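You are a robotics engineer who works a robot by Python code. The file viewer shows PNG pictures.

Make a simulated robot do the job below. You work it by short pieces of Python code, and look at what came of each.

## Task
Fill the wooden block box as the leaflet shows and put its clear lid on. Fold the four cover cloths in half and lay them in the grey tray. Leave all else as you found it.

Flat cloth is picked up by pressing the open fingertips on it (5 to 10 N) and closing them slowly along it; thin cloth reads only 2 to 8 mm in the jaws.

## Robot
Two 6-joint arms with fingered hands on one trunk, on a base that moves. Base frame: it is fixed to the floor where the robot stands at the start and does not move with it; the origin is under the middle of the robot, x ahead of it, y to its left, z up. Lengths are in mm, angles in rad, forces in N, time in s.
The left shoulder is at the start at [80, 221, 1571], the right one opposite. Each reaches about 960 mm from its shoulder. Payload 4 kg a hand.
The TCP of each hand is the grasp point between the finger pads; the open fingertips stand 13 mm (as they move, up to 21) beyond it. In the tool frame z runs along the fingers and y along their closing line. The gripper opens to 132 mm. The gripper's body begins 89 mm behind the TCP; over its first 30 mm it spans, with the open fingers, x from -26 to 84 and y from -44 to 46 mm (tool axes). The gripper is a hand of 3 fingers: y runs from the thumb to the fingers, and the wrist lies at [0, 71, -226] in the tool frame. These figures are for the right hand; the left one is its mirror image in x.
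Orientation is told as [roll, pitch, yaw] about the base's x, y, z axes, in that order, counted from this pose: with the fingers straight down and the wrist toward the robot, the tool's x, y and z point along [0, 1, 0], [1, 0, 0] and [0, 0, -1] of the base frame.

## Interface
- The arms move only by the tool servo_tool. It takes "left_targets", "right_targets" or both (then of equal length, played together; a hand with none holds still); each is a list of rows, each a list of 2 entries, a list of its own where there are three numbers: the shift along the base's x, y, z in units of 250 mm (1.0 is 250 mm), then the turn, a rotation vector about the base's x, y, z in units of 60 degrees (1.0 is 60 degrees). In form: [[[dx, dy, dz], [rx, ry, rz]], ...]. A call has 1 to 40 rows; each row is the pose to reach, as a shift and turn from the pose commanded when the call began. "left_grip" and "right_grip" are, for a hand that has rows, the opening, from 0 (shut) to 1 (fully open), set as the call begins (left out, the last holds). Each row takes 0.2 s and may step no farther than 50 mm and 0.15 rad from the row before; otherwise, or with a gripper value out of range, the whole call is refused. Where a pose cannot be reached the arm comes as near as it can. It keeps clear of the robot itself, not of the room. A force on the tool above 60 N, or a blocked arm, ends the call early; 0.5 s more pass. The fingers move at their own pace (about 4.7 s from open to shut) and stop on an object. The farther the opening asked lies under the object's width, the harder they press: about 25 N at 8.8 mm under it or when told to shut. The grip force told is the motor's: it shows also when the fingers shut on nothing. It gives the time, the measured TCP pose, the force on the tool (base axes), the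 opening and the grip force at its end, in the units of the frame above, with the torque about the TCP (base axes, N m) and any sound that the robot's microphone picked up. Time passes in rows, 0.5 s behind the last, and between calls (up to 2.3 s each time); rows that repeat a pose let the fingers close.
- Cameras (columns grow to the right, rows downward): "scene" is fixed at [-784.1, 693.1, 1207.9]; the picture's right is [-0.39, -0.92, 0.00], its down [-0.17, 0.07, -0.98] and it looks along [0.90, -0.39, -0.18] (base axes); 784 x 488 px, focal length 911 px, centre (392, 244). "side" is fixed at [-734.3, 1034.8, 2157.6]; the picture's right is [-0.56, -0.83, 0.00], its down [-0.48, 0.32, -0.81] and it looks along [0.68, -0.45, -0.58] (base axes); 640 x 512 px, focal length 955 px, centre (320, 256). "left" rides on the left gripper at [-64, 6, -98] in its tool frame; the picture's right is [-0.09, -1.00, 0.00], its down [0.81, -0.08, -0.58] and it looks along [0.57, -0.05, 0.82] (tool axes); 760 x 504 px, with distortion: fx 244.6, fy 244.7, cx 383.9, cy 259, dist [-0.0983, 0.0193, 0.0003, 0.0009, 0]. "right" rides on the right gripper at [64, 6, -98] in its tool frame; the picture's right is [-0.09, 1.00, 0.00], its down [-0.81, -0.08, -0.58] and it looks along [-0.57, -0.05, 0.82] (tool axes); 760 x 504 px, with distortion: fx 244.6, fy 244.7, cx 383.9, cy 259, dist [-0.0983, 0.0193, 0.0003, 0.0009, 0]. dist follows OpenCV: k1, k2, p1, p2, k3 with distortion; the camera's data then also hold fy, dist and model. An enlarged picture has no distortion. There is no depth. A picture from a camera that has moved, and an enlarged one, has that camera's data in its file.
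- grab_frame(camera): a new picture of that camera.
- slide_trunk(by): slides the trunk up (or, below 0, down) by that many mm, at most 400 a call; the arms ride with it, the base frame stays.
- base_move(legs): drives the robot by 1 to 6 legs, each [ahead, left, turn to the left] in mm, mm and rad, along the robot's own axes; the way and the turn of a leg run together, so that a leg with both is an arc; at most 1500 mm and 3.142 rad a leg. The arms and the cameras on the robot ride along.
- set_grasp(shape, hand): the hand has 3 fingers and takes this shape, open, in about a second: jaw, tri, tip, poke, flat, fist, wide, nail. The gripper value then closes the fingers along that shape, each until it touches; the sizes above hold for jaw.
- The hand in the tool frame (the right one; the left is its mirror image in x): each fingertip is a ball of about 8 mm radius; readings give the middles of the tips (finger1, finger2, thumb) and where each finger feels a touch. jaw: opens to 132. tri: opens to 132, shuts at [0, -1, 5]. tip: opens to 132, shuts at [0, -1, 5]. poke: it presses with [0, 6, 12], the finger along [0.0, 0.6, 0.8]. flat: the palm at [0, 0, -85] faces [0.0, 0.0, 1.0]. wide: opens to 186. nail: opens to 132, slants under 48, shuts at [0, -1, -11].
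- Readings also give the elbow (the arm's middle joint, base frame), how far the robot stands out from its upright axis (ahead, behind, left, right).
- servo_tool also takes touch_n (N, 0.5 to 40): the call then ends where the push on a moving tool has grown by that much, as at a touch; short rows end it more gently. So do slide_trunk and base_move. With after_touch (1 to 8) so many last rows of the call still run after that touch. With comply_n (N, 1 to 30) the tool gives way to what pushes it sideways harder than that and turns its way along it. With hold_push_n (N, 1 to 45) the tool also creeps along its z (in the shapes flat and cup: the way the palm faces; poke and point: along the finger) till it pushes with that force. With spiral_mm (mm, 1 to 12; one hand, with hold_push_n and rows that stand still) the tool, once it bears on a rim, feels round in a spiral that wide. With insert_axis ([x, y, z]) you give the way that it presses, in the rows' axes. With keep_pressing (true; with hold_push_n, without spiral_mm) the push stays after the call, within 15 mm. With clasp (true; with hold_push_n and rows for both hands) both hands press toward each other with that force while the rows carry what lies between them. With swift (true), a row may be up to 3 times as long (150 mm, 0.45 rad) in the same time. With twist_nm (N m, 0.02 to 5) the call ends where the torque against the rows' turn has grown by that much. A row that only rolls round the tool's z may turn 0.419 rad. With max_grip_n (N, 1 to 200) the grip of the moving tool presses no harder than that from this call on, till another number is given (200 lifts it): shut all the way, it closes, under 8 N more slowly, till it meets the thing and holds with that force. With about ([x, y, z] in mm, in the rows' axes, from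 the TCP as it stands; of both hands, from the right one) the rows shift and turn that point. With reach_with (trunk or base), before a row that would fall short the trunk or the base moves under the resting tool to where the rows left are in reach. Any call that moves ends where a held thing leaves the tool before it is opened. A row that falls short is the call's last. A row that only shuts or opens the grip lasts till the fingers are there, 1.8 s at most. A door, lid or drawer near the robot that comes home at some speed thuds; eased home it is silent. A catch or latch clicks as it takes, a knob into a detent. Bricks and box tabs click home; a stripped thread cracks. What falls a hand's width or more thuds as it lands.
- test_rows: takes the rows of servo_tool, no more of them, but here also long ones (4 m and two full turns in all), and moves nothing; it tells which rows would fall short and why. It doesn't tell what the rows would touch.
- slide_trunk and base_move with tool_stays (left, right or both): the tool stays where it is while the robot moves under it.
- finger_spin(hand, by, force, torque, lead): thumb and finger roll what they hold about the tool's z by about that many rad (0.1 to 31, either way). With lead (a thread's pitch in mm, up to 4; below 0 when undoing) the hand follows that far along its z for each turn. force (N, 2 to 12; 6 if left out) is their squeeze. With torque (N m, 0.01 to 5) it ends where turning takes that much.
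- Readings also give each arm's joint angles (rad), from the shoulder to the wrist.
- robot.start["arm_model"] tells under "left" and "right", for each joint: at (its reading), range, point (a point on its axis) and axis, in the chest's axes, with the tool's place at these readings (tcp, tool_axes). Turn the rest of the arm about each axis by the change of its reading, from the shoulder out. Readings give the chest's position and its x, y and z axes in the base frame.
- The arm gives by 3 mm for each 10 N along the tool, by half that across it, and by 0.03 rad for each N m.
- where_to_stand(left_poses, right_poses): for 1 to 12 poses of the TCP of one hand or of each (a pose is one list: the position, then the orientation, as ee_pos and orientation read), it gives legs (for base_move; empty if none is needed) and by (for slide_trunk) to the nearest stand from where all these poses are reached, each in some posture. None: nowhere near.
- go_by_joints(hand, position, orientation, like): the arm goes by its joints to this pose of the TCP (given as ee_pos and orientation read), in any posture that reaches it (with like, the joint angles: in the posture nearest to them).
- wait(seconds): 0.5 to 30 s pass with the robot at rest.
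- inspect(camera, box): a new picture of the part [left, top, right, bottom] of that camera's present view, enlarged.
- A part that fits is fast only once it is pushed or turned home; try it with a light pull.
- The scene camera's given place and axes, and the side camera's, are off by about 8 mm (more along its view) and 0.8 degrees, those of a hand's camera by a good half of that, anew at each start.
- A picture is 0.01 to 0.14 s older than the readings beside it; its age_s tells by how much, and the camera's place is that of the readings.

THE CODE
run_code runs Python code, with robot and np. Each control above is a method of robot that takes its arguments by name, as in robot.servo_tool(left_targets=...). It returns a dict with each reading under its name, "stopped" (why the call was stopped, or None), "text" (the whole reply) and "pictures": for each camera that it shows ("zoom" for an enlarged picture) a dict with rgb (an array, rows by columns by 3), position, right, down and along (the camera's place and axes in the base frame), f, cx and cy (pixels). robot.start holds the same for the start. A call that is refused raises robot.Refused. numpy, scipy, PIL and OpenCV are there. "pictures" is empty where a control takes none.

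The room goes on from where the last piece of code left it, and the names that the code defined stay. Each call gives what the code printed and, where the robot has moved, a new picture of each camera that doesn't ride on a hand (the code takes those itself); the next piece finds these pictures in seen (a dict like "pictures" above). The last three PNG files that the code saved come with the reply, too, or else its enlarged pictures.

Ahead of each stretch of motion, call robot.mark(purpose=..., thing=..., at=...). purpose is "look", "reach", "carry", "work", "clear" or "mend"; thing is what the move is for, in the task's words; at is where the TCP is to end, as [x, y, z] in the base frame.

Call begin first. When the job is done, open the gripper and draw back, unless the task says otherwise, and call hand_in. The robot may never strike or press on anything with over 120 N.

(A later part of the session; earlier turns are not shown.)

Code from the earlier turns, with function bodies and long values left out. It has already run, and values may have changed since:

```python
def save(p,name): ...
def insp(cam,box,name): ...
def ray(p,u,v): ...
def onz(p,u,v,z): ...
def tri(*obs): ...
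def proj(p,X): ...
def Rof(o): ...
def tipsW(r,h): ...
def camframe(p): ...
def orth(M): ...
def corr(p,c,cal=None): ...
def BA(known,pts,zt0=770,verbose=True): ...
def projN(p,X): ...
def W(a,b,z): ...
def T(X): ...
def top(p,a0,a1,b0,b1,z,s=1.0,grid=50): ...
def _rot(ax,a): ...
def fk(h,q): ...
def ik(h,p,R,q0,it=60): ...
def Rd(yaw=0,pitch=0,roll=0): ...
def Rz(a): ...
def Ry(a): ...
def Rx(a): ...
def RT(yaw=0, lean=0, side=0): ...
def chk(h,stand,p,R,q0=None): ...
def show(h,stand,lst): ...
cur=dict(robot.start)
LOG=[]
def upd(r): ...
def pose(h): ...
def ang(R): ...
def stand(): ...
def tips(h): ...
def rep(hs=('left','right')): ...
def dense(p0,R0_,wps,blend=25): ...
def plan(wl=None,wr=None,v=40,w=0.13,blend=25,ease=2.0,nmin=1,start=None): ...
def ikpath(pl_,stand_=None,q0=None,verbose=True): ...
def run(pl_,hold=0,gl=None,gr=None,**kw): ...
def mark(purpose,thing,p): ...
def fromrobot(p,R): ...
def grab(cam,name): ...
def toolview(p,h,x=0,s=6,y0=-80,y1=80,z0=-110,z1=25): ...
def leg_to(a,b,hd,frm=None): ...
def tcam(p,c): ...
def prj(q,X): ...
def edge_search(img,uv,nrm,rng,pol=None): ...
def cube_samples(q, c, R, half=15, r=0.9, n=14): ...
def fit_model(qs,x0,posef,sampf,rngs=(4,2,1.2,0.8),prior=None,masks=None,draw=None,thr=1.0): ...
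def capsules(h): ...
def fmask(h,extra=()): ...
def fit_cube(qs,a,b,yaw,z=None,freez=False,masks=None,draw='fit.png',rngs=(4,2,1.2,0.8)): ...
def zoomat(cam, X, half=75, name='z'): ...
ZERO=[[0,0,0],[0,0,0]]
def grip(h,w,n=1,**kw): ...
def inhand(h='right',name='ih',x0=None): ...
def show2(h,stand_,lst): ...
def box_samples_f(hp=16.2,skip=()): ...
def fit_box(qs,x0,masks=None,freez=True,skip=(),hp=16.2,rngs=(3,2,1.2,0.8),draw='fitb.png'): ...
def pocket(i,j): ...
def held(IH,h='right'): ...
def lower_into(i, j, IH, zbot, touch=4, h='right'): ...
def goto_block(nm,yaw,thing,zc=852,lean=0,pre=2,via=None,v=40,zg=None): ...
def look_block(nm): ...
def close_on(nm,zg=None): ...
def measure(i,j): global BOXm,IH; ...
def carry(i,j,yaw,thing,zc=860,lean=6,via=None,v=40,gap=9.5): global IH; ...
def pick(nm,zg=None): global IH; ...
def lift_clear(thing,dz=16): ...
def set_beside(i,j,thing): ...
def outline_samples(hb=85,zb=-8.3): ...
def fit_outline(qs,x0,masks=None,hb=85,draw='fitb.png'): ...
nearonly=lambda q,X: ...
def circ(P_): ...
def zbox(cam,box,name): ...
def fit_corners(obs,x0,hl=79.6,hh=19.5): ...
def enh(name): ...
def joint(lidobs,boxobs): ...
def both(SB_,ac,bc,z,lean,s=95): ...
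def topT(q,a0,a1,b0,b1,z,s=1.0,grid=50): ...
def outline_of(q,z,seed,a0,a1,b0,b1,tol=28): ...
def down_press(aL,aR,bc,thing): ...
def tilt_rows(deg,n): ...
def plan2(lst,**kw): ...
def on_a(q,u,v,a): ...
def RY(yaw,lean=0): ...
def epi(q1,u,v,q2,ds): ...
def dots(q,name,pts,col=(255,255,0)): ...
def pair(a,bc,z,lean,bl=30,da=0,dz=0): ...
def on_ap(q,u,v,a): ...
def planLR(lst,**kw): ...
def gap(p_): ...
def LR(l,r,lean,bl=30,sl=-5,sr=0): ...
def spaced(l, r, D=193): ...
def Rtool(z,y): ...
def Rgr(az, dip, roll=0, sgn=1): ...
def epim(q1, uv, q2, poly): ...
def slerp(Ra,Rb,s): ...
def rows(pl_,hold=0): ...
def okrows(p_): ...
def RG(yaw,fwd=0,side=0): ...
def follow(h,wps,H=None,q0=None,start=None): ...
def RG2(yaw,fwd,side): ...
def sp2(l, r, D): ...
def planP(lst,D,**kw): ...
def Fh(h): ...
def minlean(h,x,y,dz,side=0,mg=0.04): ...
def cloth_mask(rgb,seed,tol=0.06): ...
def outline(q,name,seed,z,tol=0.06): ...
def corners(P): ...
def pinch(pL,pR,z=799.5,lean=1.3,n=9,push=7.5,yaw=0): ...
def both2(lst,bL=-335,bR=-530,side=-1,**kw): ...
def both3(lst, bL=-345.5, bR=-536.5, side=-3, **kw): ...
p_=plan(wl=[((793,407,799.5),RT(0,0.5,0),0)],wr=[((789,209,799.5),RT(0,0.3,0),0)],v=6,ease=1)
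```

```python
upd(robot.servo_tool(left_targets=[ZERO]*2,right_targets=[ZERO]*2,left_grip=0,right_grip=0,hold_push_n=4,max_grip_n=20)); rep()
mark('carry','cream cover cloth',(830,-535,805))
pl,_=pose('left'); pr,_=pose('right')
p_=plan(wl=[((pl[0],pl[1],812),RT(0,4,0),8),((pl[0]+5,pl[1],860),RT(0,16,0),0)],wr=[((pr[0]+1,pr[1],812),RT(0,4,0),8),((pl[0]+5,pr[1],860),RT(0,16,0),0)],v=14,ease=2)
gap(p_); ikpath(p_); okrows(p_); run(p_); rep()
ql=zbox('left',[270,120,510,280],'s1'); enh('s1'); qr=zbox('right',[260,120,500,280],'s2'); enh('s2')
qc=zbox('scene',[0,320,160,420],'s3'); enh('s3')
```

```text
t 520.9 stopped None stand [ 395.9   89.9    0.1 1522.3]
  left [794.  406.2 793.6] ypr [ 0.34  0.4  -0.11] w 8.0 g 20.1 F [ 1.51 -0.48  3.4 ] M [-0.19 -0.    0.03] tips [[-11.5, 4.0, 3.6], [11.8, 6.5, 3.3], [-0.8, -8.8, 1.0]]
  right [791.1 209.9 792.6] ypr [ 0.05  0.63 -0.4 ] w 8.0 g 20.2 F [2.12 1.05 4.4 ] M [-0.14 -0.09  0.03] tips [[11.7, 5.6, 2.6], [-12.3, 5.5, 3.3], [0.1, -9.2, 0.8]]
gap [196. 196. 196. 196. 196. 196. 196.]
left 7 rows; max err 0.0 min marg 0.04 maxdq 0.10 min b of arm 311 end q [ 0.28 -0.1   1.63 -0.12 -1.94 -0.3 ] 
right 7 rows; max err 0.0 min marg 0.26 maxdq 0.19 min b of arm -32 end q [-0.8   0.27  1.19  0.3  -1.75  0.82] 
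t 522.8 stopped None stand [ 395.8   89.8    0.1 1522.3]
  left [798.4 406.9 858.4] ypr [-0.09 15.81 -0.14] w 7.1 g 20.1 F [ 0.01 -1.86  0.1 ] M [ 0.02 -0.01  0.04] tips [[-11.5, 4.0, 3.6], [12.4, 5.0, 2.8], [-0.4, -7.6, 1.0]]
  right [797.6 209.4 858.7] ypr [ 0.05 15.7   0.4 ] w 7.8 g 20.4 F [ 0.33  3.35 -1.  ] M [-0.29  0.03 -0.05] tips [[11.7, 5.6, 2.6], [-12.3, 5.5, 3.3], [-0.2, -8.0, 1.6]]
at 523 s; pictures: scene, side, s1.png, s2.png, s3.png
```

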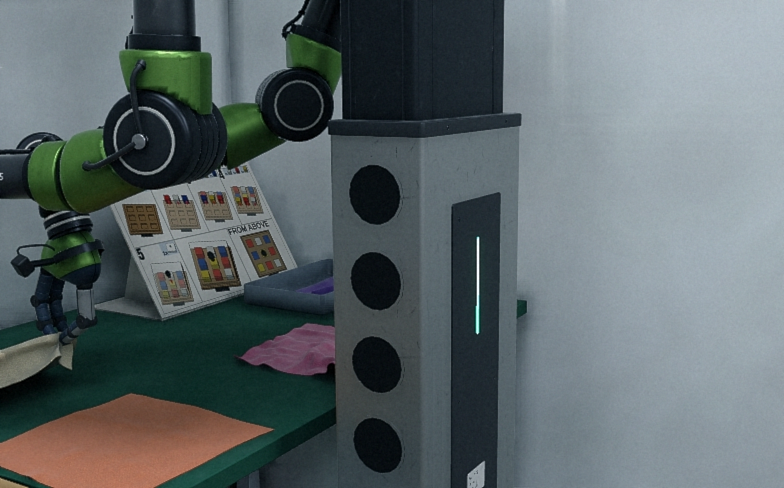

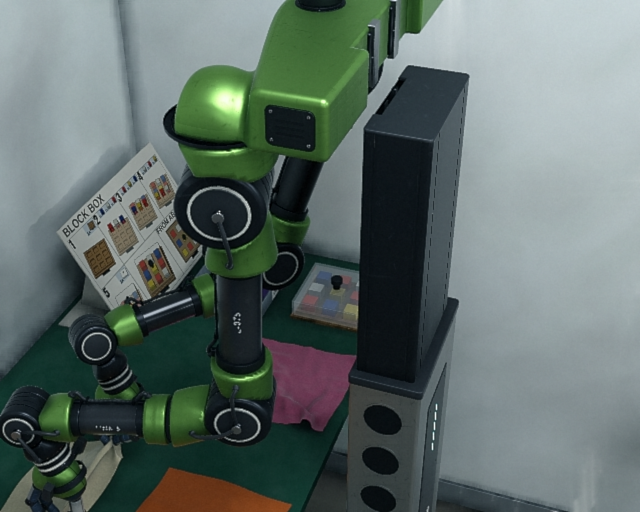

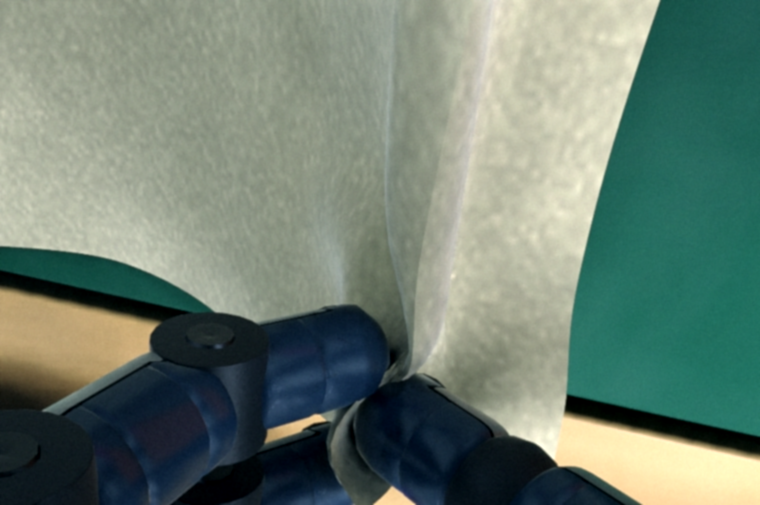

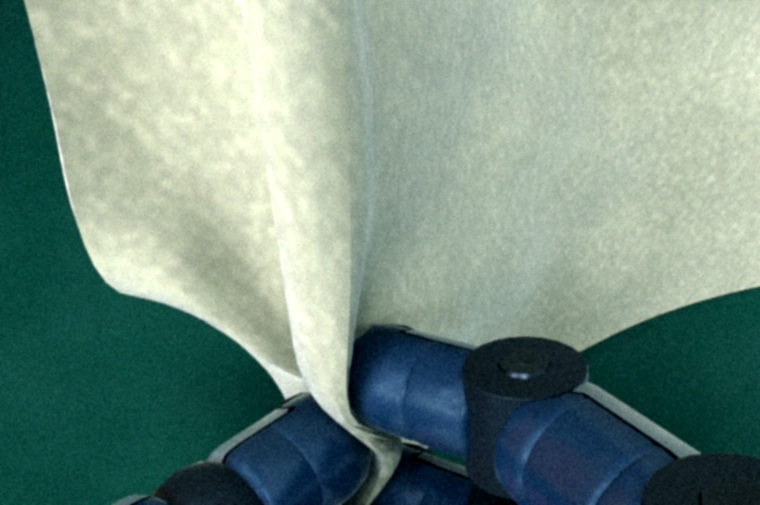

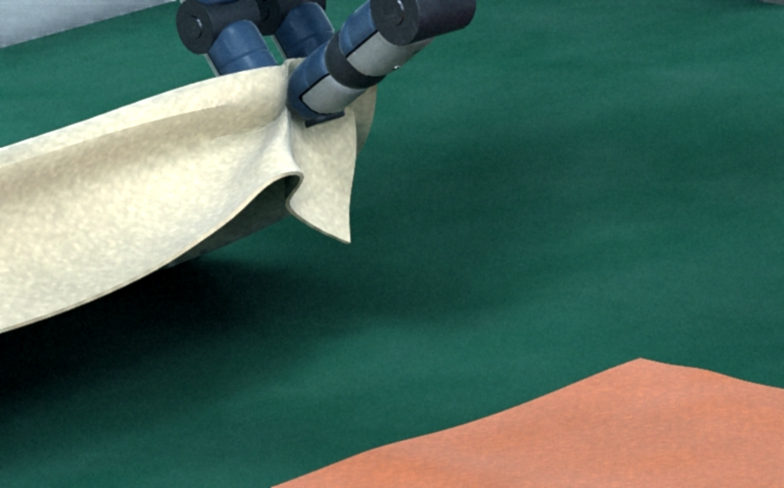

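```python
a0,b0,hd,H=stand()
def relplan(S,lst,bL=-339,bR=-535):
    da,db=a0-S[0],b0-S[1]
    wl=[((a+da,bL+db,z),RT(0,ln,0),0) for a,z,ln in lst]; wr=[((a+da,bR+db,z),RT(0,ln,-2),0) for a,z,ln in lst]
    kw={}
    for h,w in (('left',wl),('right',wr)):
        kw[h]=[(np.array(p,float),R) for p,R,_ in w]
    return kw
for S in [(360,-243),(375,-243),(390,-243)]:
    pp=relplan(S,[(S[0]+410,1040,45),(725,1012,40),(722,985,36),(765,965,33),(870,860,20),(800,850,12),(800,802,3),(790,802,3)])
    t=robot.test_rows(**rows(pp))['text']; print(S,t.split('\n')[0][:400])
    for h in pp: 
        q=np.array([-0.9,0,0,1.9,0,-1.9,0.9]) if h=='left' else np.array([0.3,-0.4,0,2.3,0,-1.8,-0.3]); o=[]
        for p,R in pp[h]:
            q,e,m,ps=ik(h,p-[a0,b0,H]-[4.5,0,0],R,q,60); o.append((round(e),q[[1,3,5]].round(2).tolist()))
        print(h,o)
```

```text
(360, -243) right hand would fall short: row 2, 3 (row 2: the arm would meet the robot's body; short by 41.0 mm and 0.052 rad; another posture of the arm reaches the last pose; with reach_with the robot looks for a place from which the rows are in reach)
left [(0, [0.05, 1.92, -1.92]), (0, [-0.0, 1.93, -1.92]), (0, [0.0, 1.86, -1.9]), (0, [0.08, 1.72, -1.88]), (0, [0.45, 0.92, -1.65]), (0, [0.36, 1.03, -1.77]), (0, [0.65, 0.35, -1.54]), (0, [0.57, 0.5, -1.61])]
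right [(0, [-0.38, 2.32, -1.85]), (0, [-0.47, 2.32, -1.84]), (0, [-0.44, 2.24, -1.86]), (0, [-0.3, 2.09, -1.91]), (0, [0.12, 1.38, -1.85]), (0, [0.03, 1.46, -1.97]), (0, [0.18, 1.11, -1.93]), (0, [0.15, 1.15, -1.94])]
(375, -243) right hand would fall short: row 2, 3 (row 2: the arm would meet the robot's body; short by 57.0 mm and 0.07 rad; another posture of the arm reaches the last pose; with reach_with the robot looks for a place from which the rows are in reach)
left [(0, [0.05, 1.92, -1.92]), (0, [-0.02, 1.95, -1.93]), (0, [-0.02, 1.88, -1.9]), (0, [0.06, 1.75, -1.88]), (0, [0.41, 0.99, -1.67]), (0, [0.32, 1.09, -1.78]), (0, [0.54, 0.55, -1.63]), (0, [0.49, 0.63, -1.65])]
right [(0, [-0.38, 2.32, -1.85]), (0, [-0.51, 2.35, -1.83]), (0, [-0.48, 2.27, -1.84]), (0, [-0.34, 2.12, -1.9]), (0, [0.08, 1.43, -1.86]), (0, [-0.01, 1.51, -1.98]), (0, [0.13, 1.17, -1.94]), (0, [0.1, 1.21, -1.95])]
(390, -243) right hand would fall short: row 2, 3 (row 2: the arm would meet the robot's body; short by 71.0 mm and 0.07 rad; another posture of the arm reaches the last pose; with reach_with the robot looks for a place from which the rows are in reach)
left [(0, [0.05, 1.92, -1.92]), (0, [-0.04, 1.97, -1.93]), (0, [-0.04, 1.9, -1.9]), (0, [0.03, 1.77, -1.88]), (0, [0.36, 1.05, -1.69]), (0, [0.28, 1.14, -1.79]), (0, [0.47, 0.67, -1.67]), (0, [0.44, 0.73, -1.68])]
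right [(0, [-0.38, 2.32, -1.85]), (0, [-0.56, 2.37, -1.8]), (0, [-0.53, 2.29, -1.82]), (0, [-0.38, 2.15, -1.88]), (0, [0.04, 1.48, -1.86]), (0, [-0.05, 1.55, -1.98]), (0, [0.09, 1.23, -1.95]), (0, [0.06, 1.26, -1.96])]
at 523 s; pictures: scene, side
```

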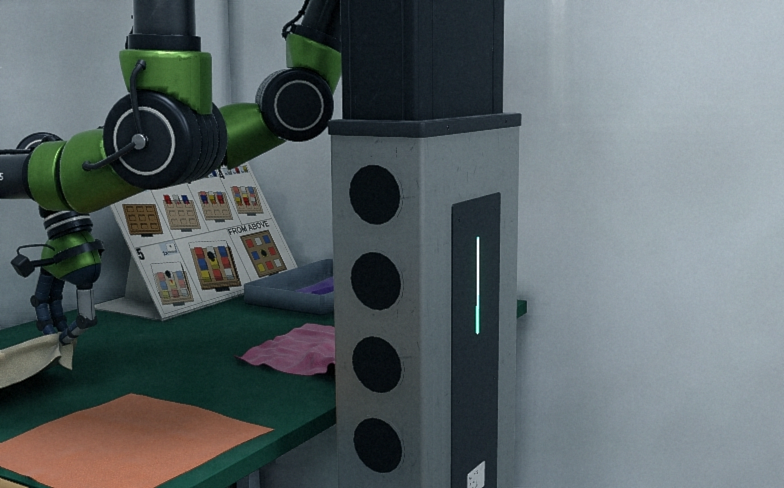

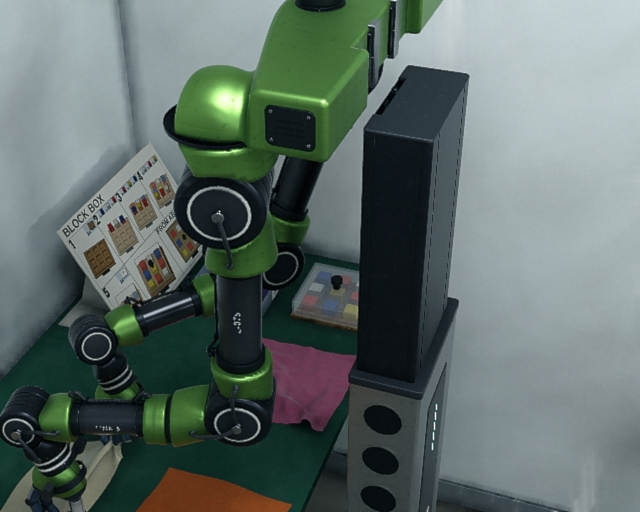

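```python
def relplan(S,lst,bL=-339,bR=-535):
    da,db=a0-S[0],b0-S[1]
    return {'left':[(np.array((a+da,bL+db,z),float),RT(0,ln,0)) for a,z,ln,sd in lst],'right':[(np.array((a+da,bR+db,z),float),RT(0,ln,sd)) for a,z,ln,sd in lst]}
for S in [(372,-243)]:
  for sd in (-6,-10,-14):
    pp=relplan(S,[(S[0]+400,1040,42,sd),(725,1012,37,sd),(722,985,33,sd),(765,965,31,sd),(870,860,20,-3),(800,850,13,-2),(800,802,2.5,-1),(790,802,2.5,-1)])
    t=robot.test_rows(**rows(pp))['text']; print(S,sd,t.split('\n')[0][:300])
    for h in pp: 
        q=np.array([-0.9,0,0,1.9,0,-1.9,0.9]) if h=='left' else np.array([0.3,-0.4,0,2.3,0,-1.8,-0.3]); o=[]
        for p,R in pp[h]:
            q,e,m,ps=ik(h,p-[a0,b0,H]-[4.5,0,0],R,q,60); o.append((round(e),q[[0,1,3,5]].round(2).tolist()))
        if h=='right' or sd==-6: print(h,o)
```

```text
(372, -243) -6 every row is in reach
left [(0, [-0.96, 0.05, 1.93, -1.97]), (0, [-1.02, -0.0, 1.94, -1.96]), (0, [-1.0, 0.0, 1.86, -1.94]), (0, [-0.89, 0.08, 1.73, -1.9]), (0, [-0.66, 0.41, 0.97, -1.67]), (0, [-0.72, 0.31, 1.09, -1.77]), (0, [-0.66, 0.57, 0.49, -1.61]), (0, [-0.67, 0.52, 0.59, -1.65])]
right [(0, [0.22, -0.38, 2.34, -1.9]), (0, [0.24, -0.48, 2.34, -1.88]), (0, [0.23, -0.45, 2.26, -1.9]), (0, [0.18, -0.32, 2.11, -1.93]), (0, [0.14, 0.09, 1.42, -1.85]), (0, [0.17, -0.02, 1.51, -1.96]), (0, [0.16, 0.15, 1.15, -1.95]), (0, [0.17, 0.12, 1.19, -1.95])]
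(372, -243) -10 every row is in reach
right [(0, [0.15, -0.39, 2.34, -1.88]), (0, [0.17, -0.49, 2.34, -1.87]), (0, [0.15, -0.46, 2.26, -1.89]), (0, [0.12, -0.33, 2.11, -1.92]), (0, [0.14, 0.09, 1.42, -1.85]), (0, [0.17, -0.02, 1.51, -1.96]), (0, [0.16, 0.15, 1.15, -1.95]), (0, [0.17, 0.12, 1.19, -1.95])]
(372, -243) -14 every row is in reach
right [(0, [0.09, -0.4, 2.33, -1.87]), (0, [0.09, -0.5, 2.33, -1.86]), (0, [0.08, -0.47, 2.25, -1.88]), (0, [0.06, -0.33, 2.1, -1.91]), (0, [0.14, 0.09, 1.42, -1.85]), (0, [0.17, -0.02, 1.51, -1.96]), (0, [0.16, 0.15, 1.15, -1.95]), (0, [0.17, 0.12, 1.19, -1.95])]
at 523 s; pictures: scene, side
```

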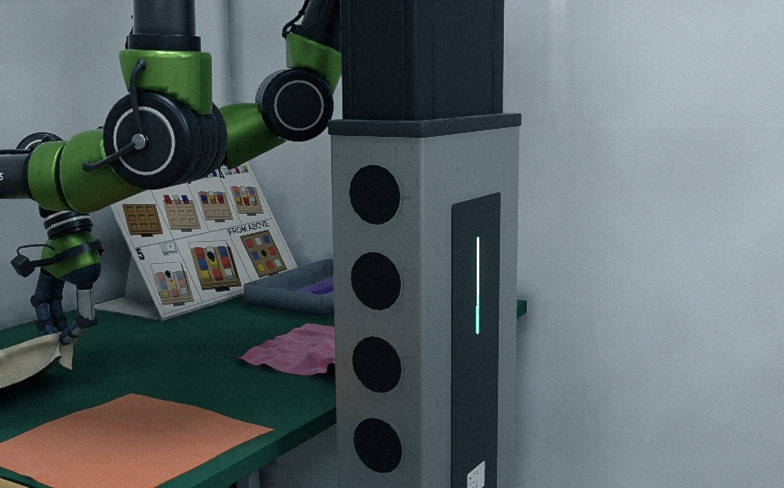

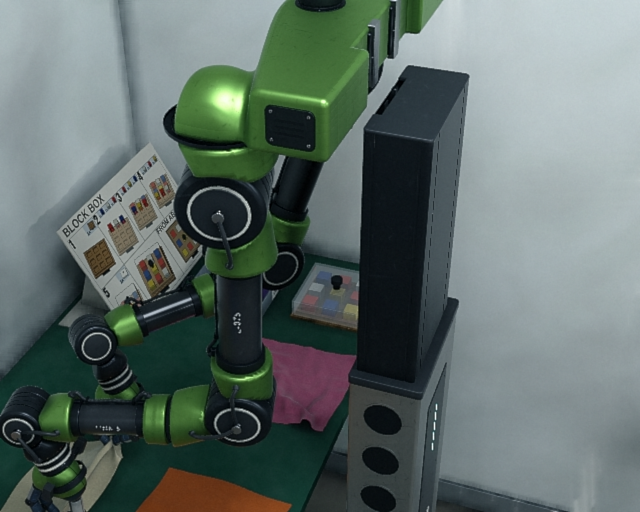

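```python
pl,_=pose('left'); pr,_=pose('right'); D=196.5
def both4(lst,D,**kw):
    # (a,bR,z,lean,side,blend[,daL,dzL])
    wl=[];wr=[]
    for x in lst:
        a,b,z,ln,sd,bl=x[:6]; da,dz=(x[6:] if len(x)>6 else (0,0))
        wl.append(((a+da,b+np.sqrt(D*D-da*da-dz*dz),z+dz),RT(0,ln,sd),bl)); wr.append(((a,b,z),RT(0,ln,sd),bl))
    return plan(wl=wl,wr=wr,**kw)
p_=both4([(812,205,985,36,0,40),(808,130,1042,45,0,60),(792,-203,1042,44,-7,0)],D,v=32,ease=3)
gap(p_); ikpath(p_); okrows(p_)
mark('carry','cream cover cloth',(800,-535,806))
run(p_); rep()
qc=zbox('scene',[110,150,350,330],'s1'); enh('s1')
qs=zbox('side',[110,230,310,390],'s2'); enh('s2')
qr=tcam(grab('right','s3'),'right'); ql=tcam(robot.grab_frame(camera='left')['pictures']['left'],'left')
```

```text
gap [197. 197. 197. 197. 197. 197. 196. 197. 196. 196. 196. 196. 196. 196. 196. 196. 196. 196. 196. 196. 196.]
left 21 rows; max err 0.0 min marg 0.07 maxdq 0.12 min b of arm 11 end q [-0.95 -0.02  2.01  0.02 -1.85  0.96] 
right 21 rows; max err 0.0 min marg 0.06 maxdq 0.13 min b of arm -186 end q [ 0.22 -0.42  2.36 -0.11 -1.84 -0.26] 
t 528.0 stopped None stand [ 395.7   89.9    0.1 1522.3]
  left [ 791.6   -8.6 1042.7] ypr [ 0.31 44.2  -6.68] w 7.0 g 19.5 F [-0.85 -3.21 -0.5 ] M [ 0.12 -0.14  0.22] tips [[-11.5, 4.0, 3.6], [11.7, 3.5, 3.4], [-0.4, -7.6, 1.0]]
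  right [ 791.2 -205.2 1042. ] ypr [ 0.05 44.17 -6.82] w 6.8 g 19.9 F [ 1.79  5.01 -1.  ] M [-0.49  0.16 -0.37] tips [[11.7, 5.6, 2.6], [-12.3, 5.5, 3.3], [-0.2, -8.0, 1.6]]
at 528 s; pictures: scene, side, s1.png, s2.png, s3.png
```

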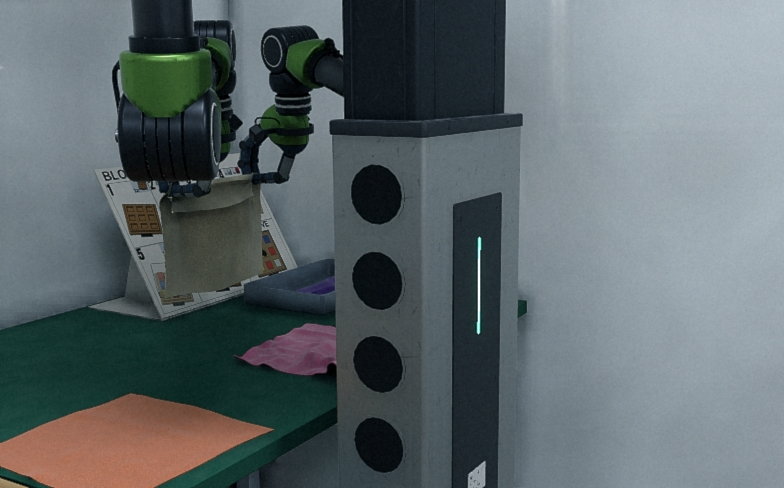

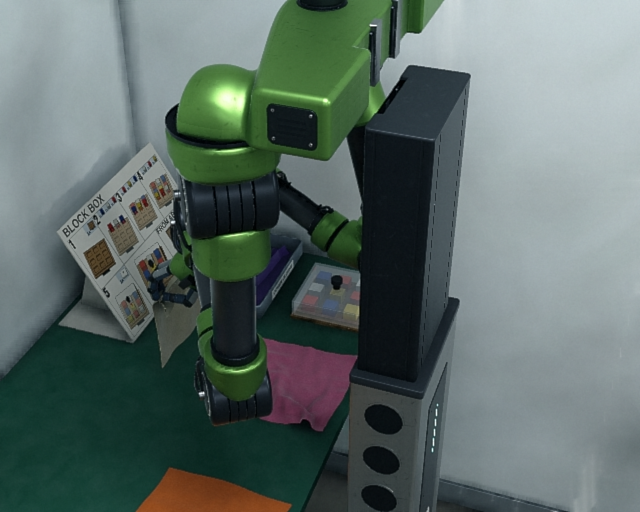

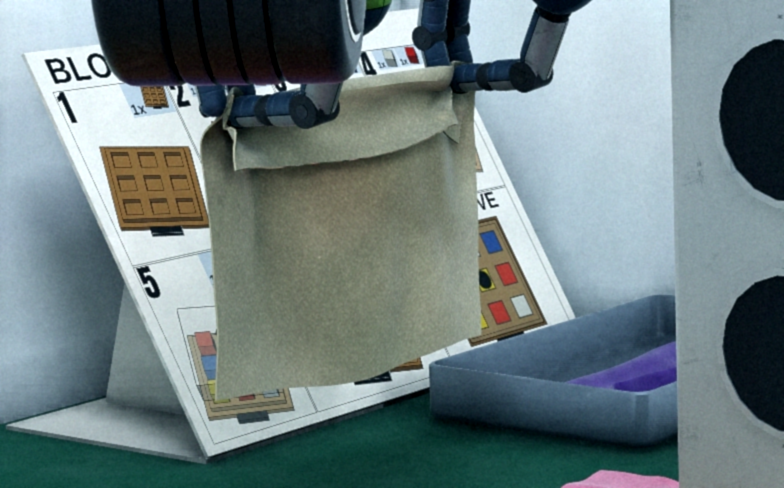

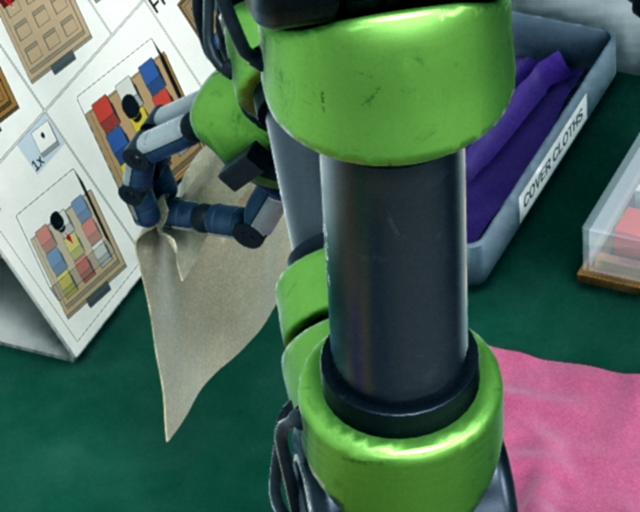

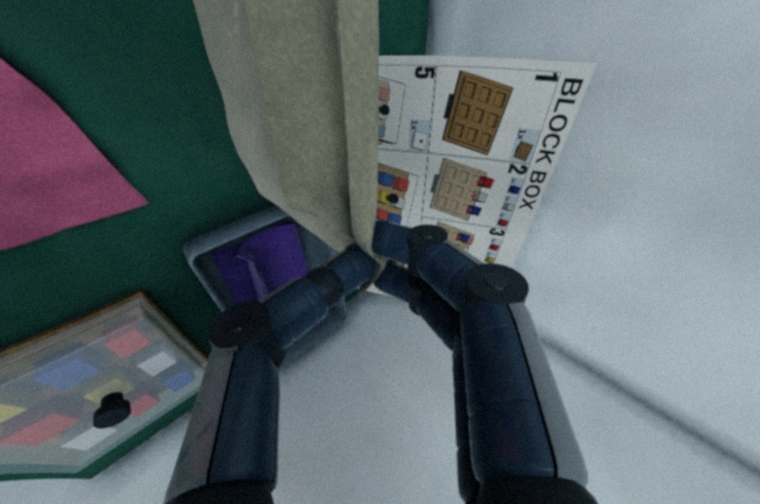

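```python
pl,_=pose('left'); pr,_=pose('right')
BL=tri((qc,217,400),(qs,167,441)); BR=tri((qc,482,333),(qr,261,193)); FL=tri((qc,234,169),(qs,181,279))
print('BL',BL,BL[0]-pl); print('BR',BR,BR[0]-pr); print('flapL',FL,FL[0]-pl)
bot=[(217,400),(290,388),(350,384),(420,360),(482,333)]
for uv in [(200,392),(230,360),(260,328)]: print(epim(qs,uv,qc,bot))
mark('carry','cream cover cloth',(800,-535,806))
upd(robot.base_move(legs=[leg_to(375,-241,0.0)])); rep()
qs=zbox('side',[170,170,350,325],'s1'); enh('s1')
qr=zbox('right',[100,0,460,240],'s2'); enh('s2')
ql=zbox('left',[300,0,660,240],'s3'); enh('s3')
```

```text
BL (array([793.76,  15.81, 873.54]), [0.3, 0.3]) [   2.19   24.36 -169.16]
BR (array([ 797.78, -230.31,  865.99]), [0.4, 0.4]) [   6.56  -25.14 -176.01]
flapL (array([ 770.99,   15.06, 1009.46]), [0.2, 0.2]) [-20.58  23.61 -33.24]
(array([799.6, -39.4, 867.2]), 0.0)
(array([799.1, -80.7, 861.3]), 0.1)
(array([ 796.3, -118.6,  859.5]), 0.1)
t 530.9 stopped None stand [ 377.4 -242.7   -0.5 1522.3]
  left [ 768.6 -342.8 1042.6] ypr [-0.05 44.28 -6.87] w 7.0 g 20.2 F [-0.79 -3.13 -0.7 ] M [ 0.13 -0.12  0.21] tips [[-11.5, 4.0, 3.6], [11.7, 3.5, 3.4], [-0.4, -7.6, 1.0]]
  right [ 767.6 -539.1 1041.4] ypr [-0.51 44.13 -7.21] w 6.8 g 20.3 F [ 1.99  4.61 -1.3 ] M [-0.49  0.14 -0.37] tips [[11.7, 5.6, 2.6], [-12.3, 5.5, 3.3], [-0.2, -8.0, 1.6]]
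at 531 s; pictures: scene, side, s1.png, s2.png, s3.png
```

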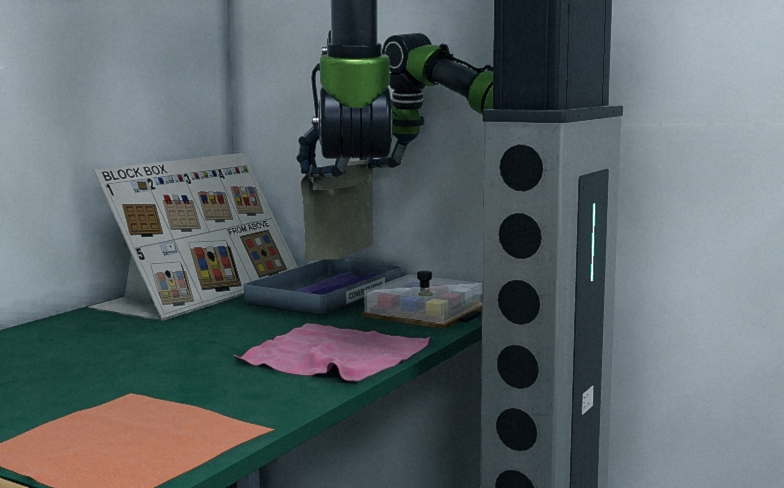

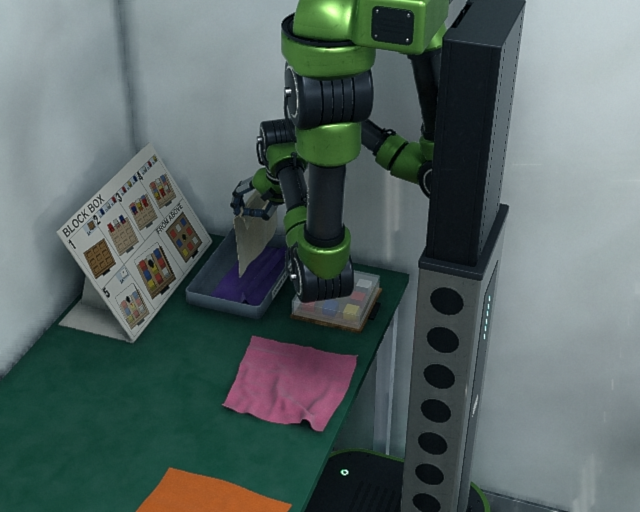

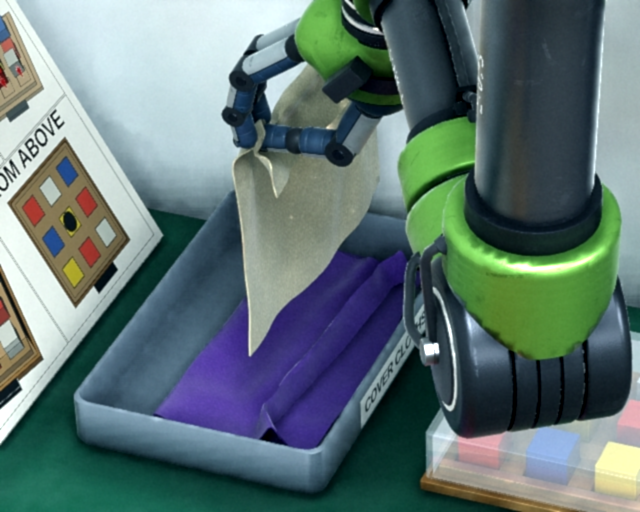

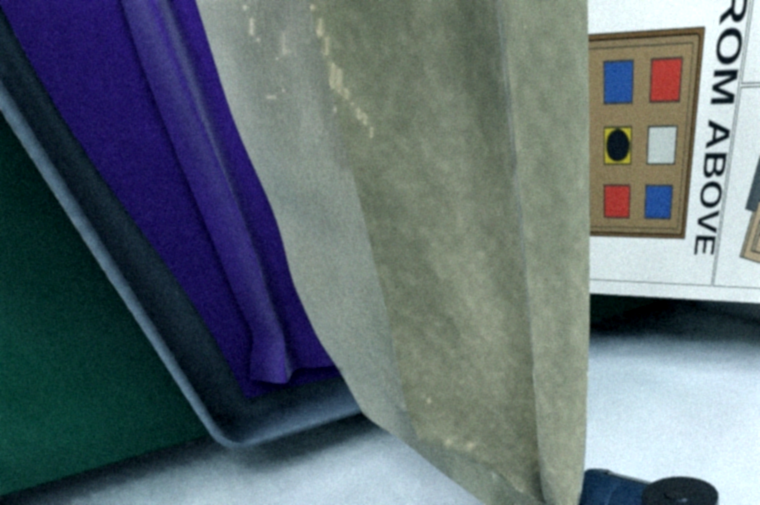

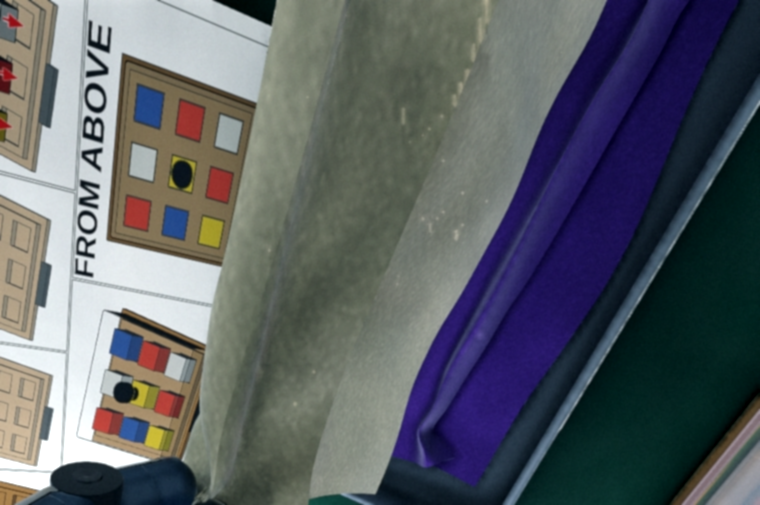

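```python
D=195; bR=-538
p_=both4([(745,bR,1005,38,-7,12,0,-3),(742,bR,976,34,-7,8,2,-5),(785,bR,957,31,-6,15,2,-5),(866,bR,858,20,-3,0,0,-5)],D,v=22)
gap(p_); ikpath(p_); okrows(p_)
mark('work','cream cover cloth',(866,bR,858))
run(p_); rep()
qs=zbox('side',[180,215,310,319],'s1'); enh('s1')
ql=zbox('left',[300,0,760,340],'s2'); enh('s2')
qr=zbox('right',[0,0,460,340],'s3'); enh('s3')
```

```text
gap [196. 196. 195. 195. 195. 195. 195. 195. 195. 195. 195. 195. 195. 195.]
left 14 rows; max err 0.0 min marg 0.16 maxdq 0.13 min b of arm -334 end q [-0.65  0.37  1.02  0.25 -1.64  0.64] 
right 14 rows; max err 0.0 min marg 0.09 maxdq 0.11 min b of arm -529 end q [ 0.15  0.07  1.44 -0.11 -1.85 -0.16] 
t 535.7 stopped None stand [ 377.3 -242.6   -0.5 1522.3]
  left [ 866.8 -341.   853. ] ypr [ 0.06 19.91 -3.  ] w 7.0 g 19.5 F [-0.42 -1.43  0.3 ] M [ 0.08 -0.08  0.06] tips [[-11.5, 4.0, 3.6], [11.7, 3.5, 3.4], [-0.4, -7.6, 1.0]]
  right [ 866.1 -535.9  858.1] ypr [-0.   19.91 -3.02] w 6.8 g 19.9 F [ 0.4   2.43 -0.5 ] M [-0.29  0.06 -0.08] tips [[11.5, 4.2, 3.3], [-12.3, 3.5, 3.1], [-0.2, -8.0, 1.6]]
at 536 s; pictures: scene, side, s1.png, s2.png, s3.png
```

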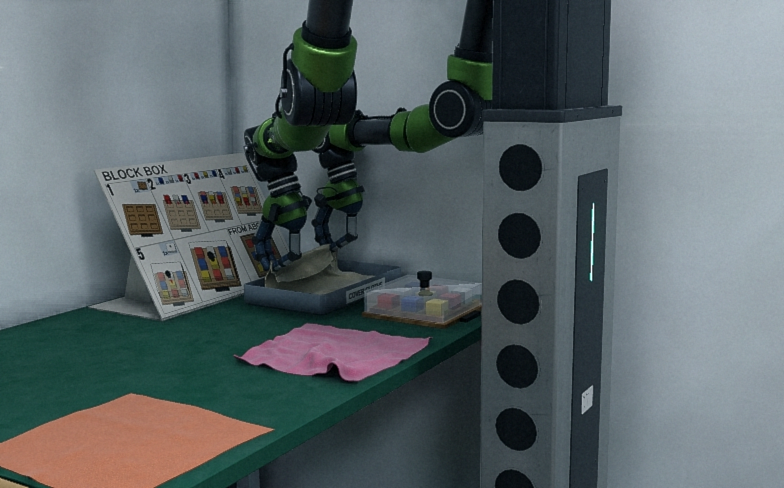

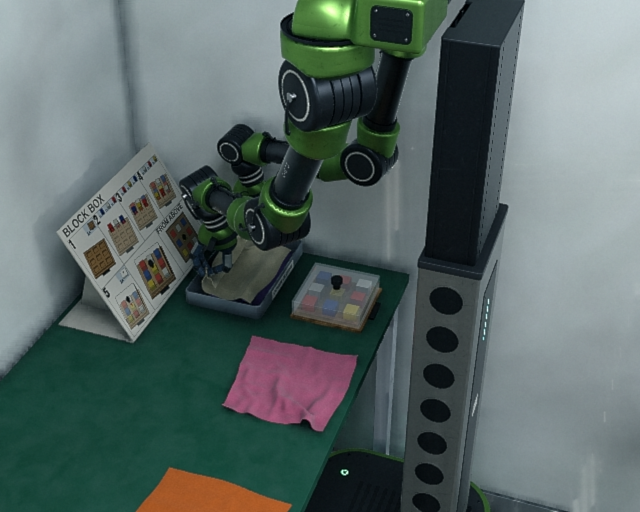

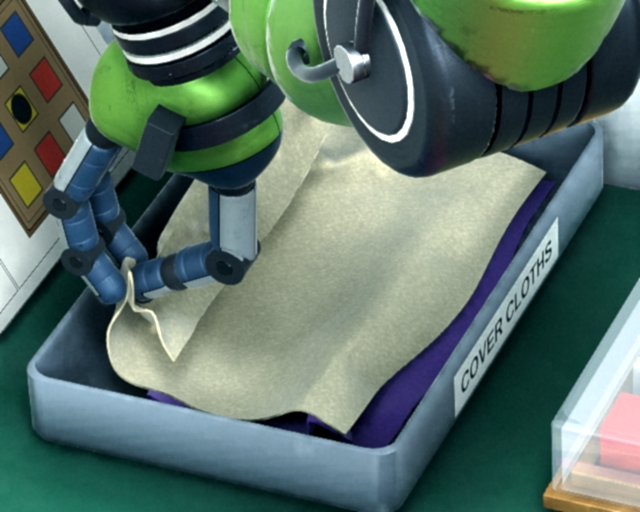

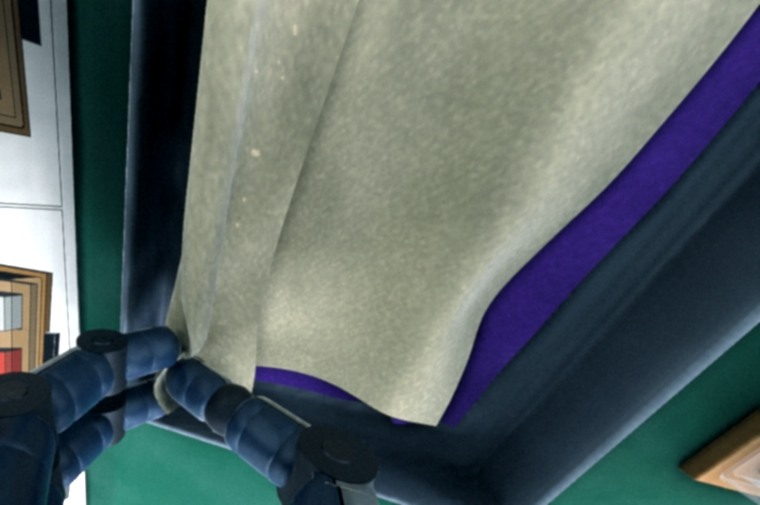

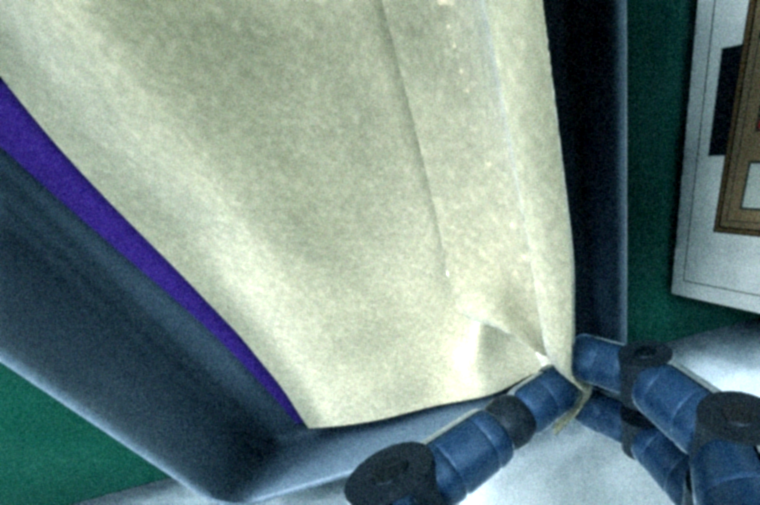

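```python
print('L',tri((ql,438,426),(qs,346,433)),'R',tri((qr,307,427),(qs,546,172)))
edge=[(346,433),(385,385),(440,335),(478,290),(500,240),(546,172)]
for uv in [(490,305),(600,195),(700,80)]: print('edge',epim(ql,uv,qs,edge))
fe=[(175,361),(215,295),(255,240),(290,205),(330,130)]
for uv in [(254,385),(270,270),(305,150),(358,5)]: print('flap',epim(ql,uv,qs,fe))
print([onz(qr,*uv,815).round(0) for uv in [(383,0),(425,170),(450,285)]])
qc=zbox('scene',[250,225,390,312],'s1'); enh('s1')
```

```text
L (array([ 750.22, -323.87,  800.57]), [0.2, 0.2]) R (array([ 743.27, -566.87,  793.09]), [0.2, 0.2])
edge (array([ 754.3, -376.7,  787.8]), 0.1)
edge (array([ 745.6, -416.6,  788.8]), 0.0)
edge (array([ 742.1, -445.1,  788.8]), 0.0)
flap (array([ 835. , -332.9,  825.7]), 0.1)
flap (array([ 841.7, -379.6,  819.8]), 0.0)
flap (array([ 841.3, -416.7,  820.9]), 0.1)
flap (array([ 838.3, -447.7,  821.7]), 0.0)
[array([ 837., -435.,  815.]), array([ 834., -469.,  815.]), array([ 830., -505.,  815.])]
at 536 s; pictures: s1.png
```

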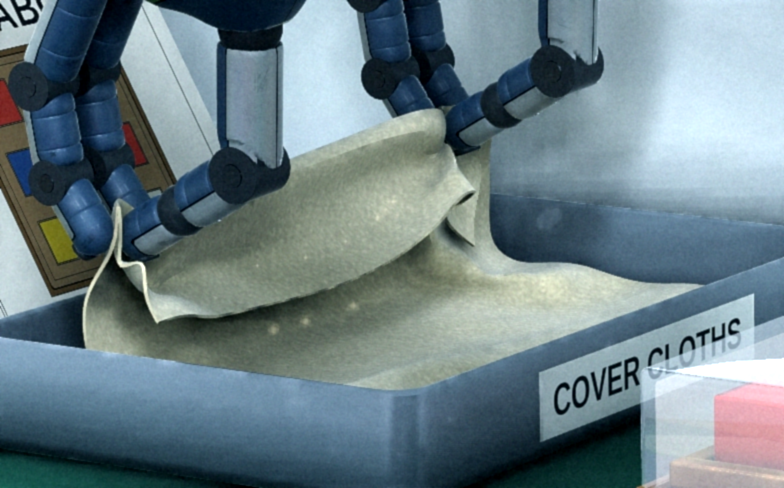

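```python
bR=-536; bL=bR+194.5
wl=[((838,bL,850),RT(0,15,-2),15),((811,bL,841),RT(0,11,-1),6),((823,bL,812),RT(0,5,0),0)]
wr=[((836,bR,853),RT(0,16,-2),15),((808,bR,844),RT(0,12,-2),6),((819,bR,812),RT(0,4.5,-1.5),0)]
p_=plan(wl=wl,wr=wr,v=13); gap(p_); ikpath(p_); okrows(p_)
mark('work','cream cover cloth',(819,bR,806))
run(p_); rep(); print(cur['left_joint angles'],cur['right_joint angles'])
qs=zbox('side',[180,215,310,319],'s1'); enh('s1')
ql=zbox('left',[200,40,600,320],'s2'); enh('s2')
qr=zbox('right',[170,40,570,320],'s3'); enh('s3')
```

```text
gap [195. 195. 195. 195. 195. 195. 195. 195. 195. 195.]
left 10 rows; max err 0.0 min marg 0.27 maxdq 0.14 min b of arm -342 end q [-0.65  0.56  0.56  0.36 -1.63  0.58] 
right 10 rows; max err 0.0 min marg 0.05 maxdq 0.10 min b of arm -531 end q [ 0.15  0.16  1.18 -0.12 -1.95 -0.16] 
t 538.3 stopped None stand [ 377.3 -242.6   -0.5 1522.3]
  left [ 823.  -341.3  812.1] ypr [0.17 4.93 0.01] w 7.0 g 19.9 F [ 0.24 -0.18  0.6 ] M [-0.11  0.07  0.01] tips [[-11.5, 4.0, 3.6], [11.7, 3.5, 3.4], [-0.4, -7.6, 1.0]]
  right [ 819.5 -535.9  812. ] ypr [ 0.23  4.48 -1.47] w 6.7 g 20.8 F [-0.25  2.04  0.2 ] M [-0.23 -0.04  0.01] tips [[11.5, 4.2, 3.3], [-12.3, 3.5, 3.1], [-0.2, -8.0, 1.6]]
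[-0.649, 0.548, 0.0, 0.59, 0.36, -1.637, 0.59] [0.15, 0.154, 0.0, 1.19, -0.124, -1.95, -0.162]
at 538 s; pictures: scene, side, s1.png, s2.png, s3.png
```

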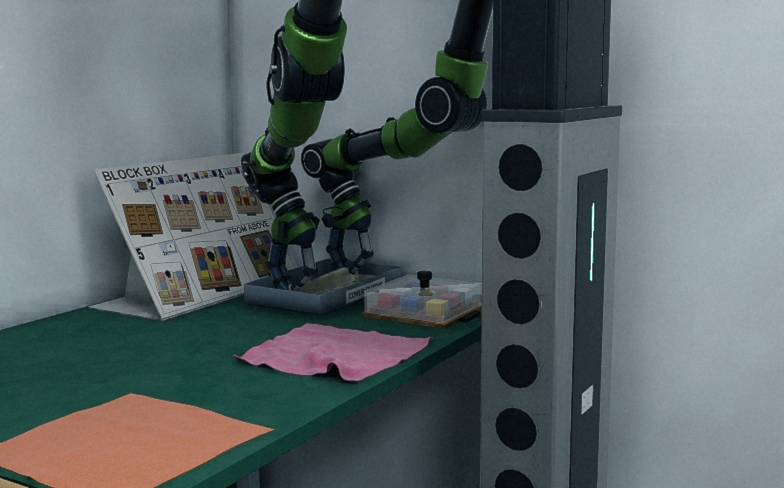

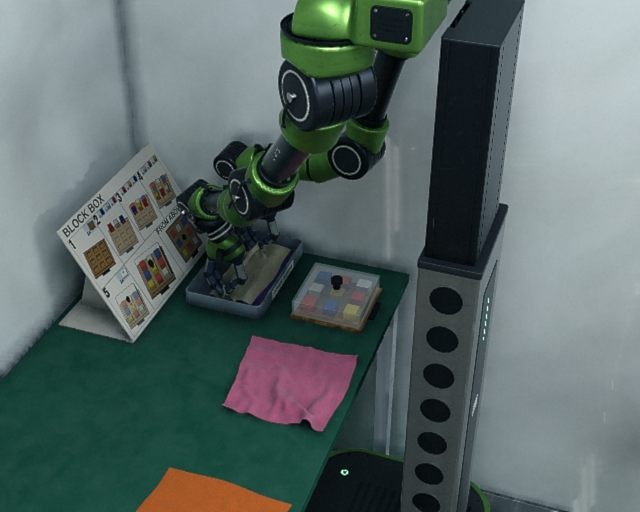

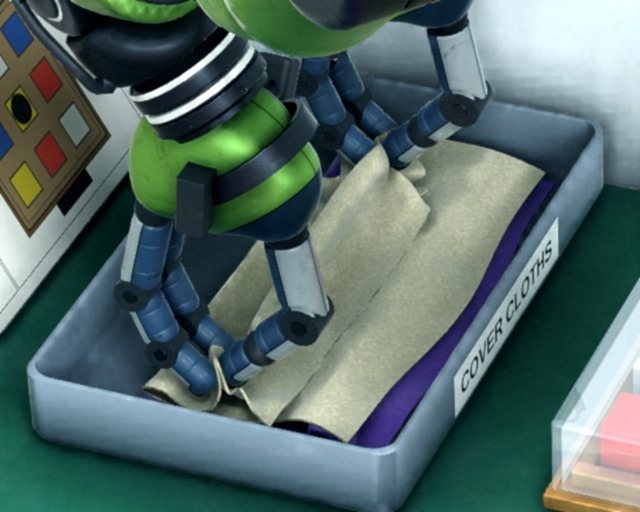

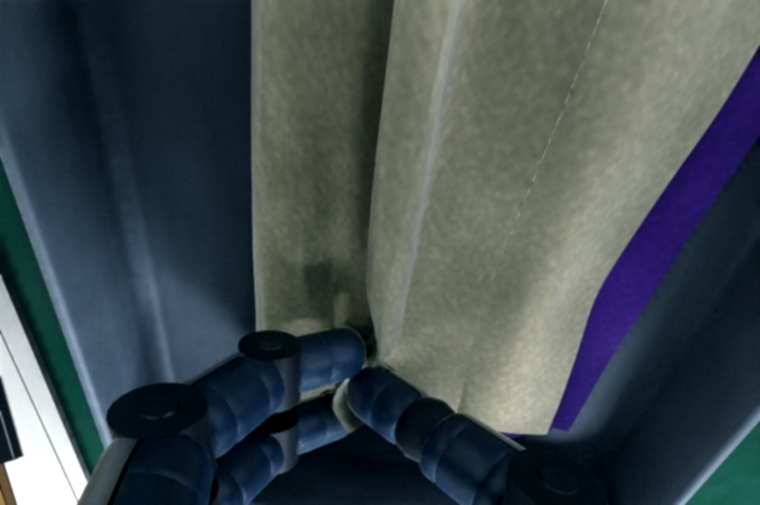

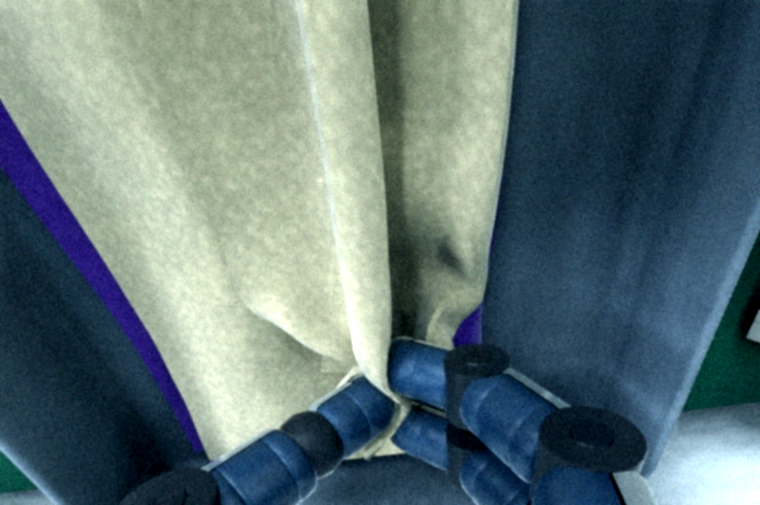

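```python
print('fold',[onz(qr,*uv,802).round(0) for uv in [(519,5),(500,200),(483,300)]],[onz(ql,*uv,800).round(0) for uv in [(250,5),(255,300)]])
print('flap',[onz(ql,*uv,801).round(0) for uv in [(605,5),(520,215),(462,400)]], onz(qs,272,426,798).round(0), onz(qr,245,303,803).round(0))
qs2=zbox('side',[245,235,285,267],'s1'); enh('s1')
qr2=zbox('right',[270,180,450,300],'s2'); enh('s2')
qc=zbox('scene',[330,255,380,286],'s3'); enh('s3')
```

```text
fold [array([ 850., -452.,  802.]), array([ 849., -486.,  802.]), array([ 846., -511.,  802.])] [array([ 854., -426.,  800.]), array([ 855., -361.,  800.])]
flap [array([ 782., -433.,  801.]), array([ 786., -394.,  801.]), array([ 785., -336.,  801.])] [ 786. -320.  798.] [ 782. -504.  803.]
at 538 s; pictures: s1.png, s2.png, s3.png
```

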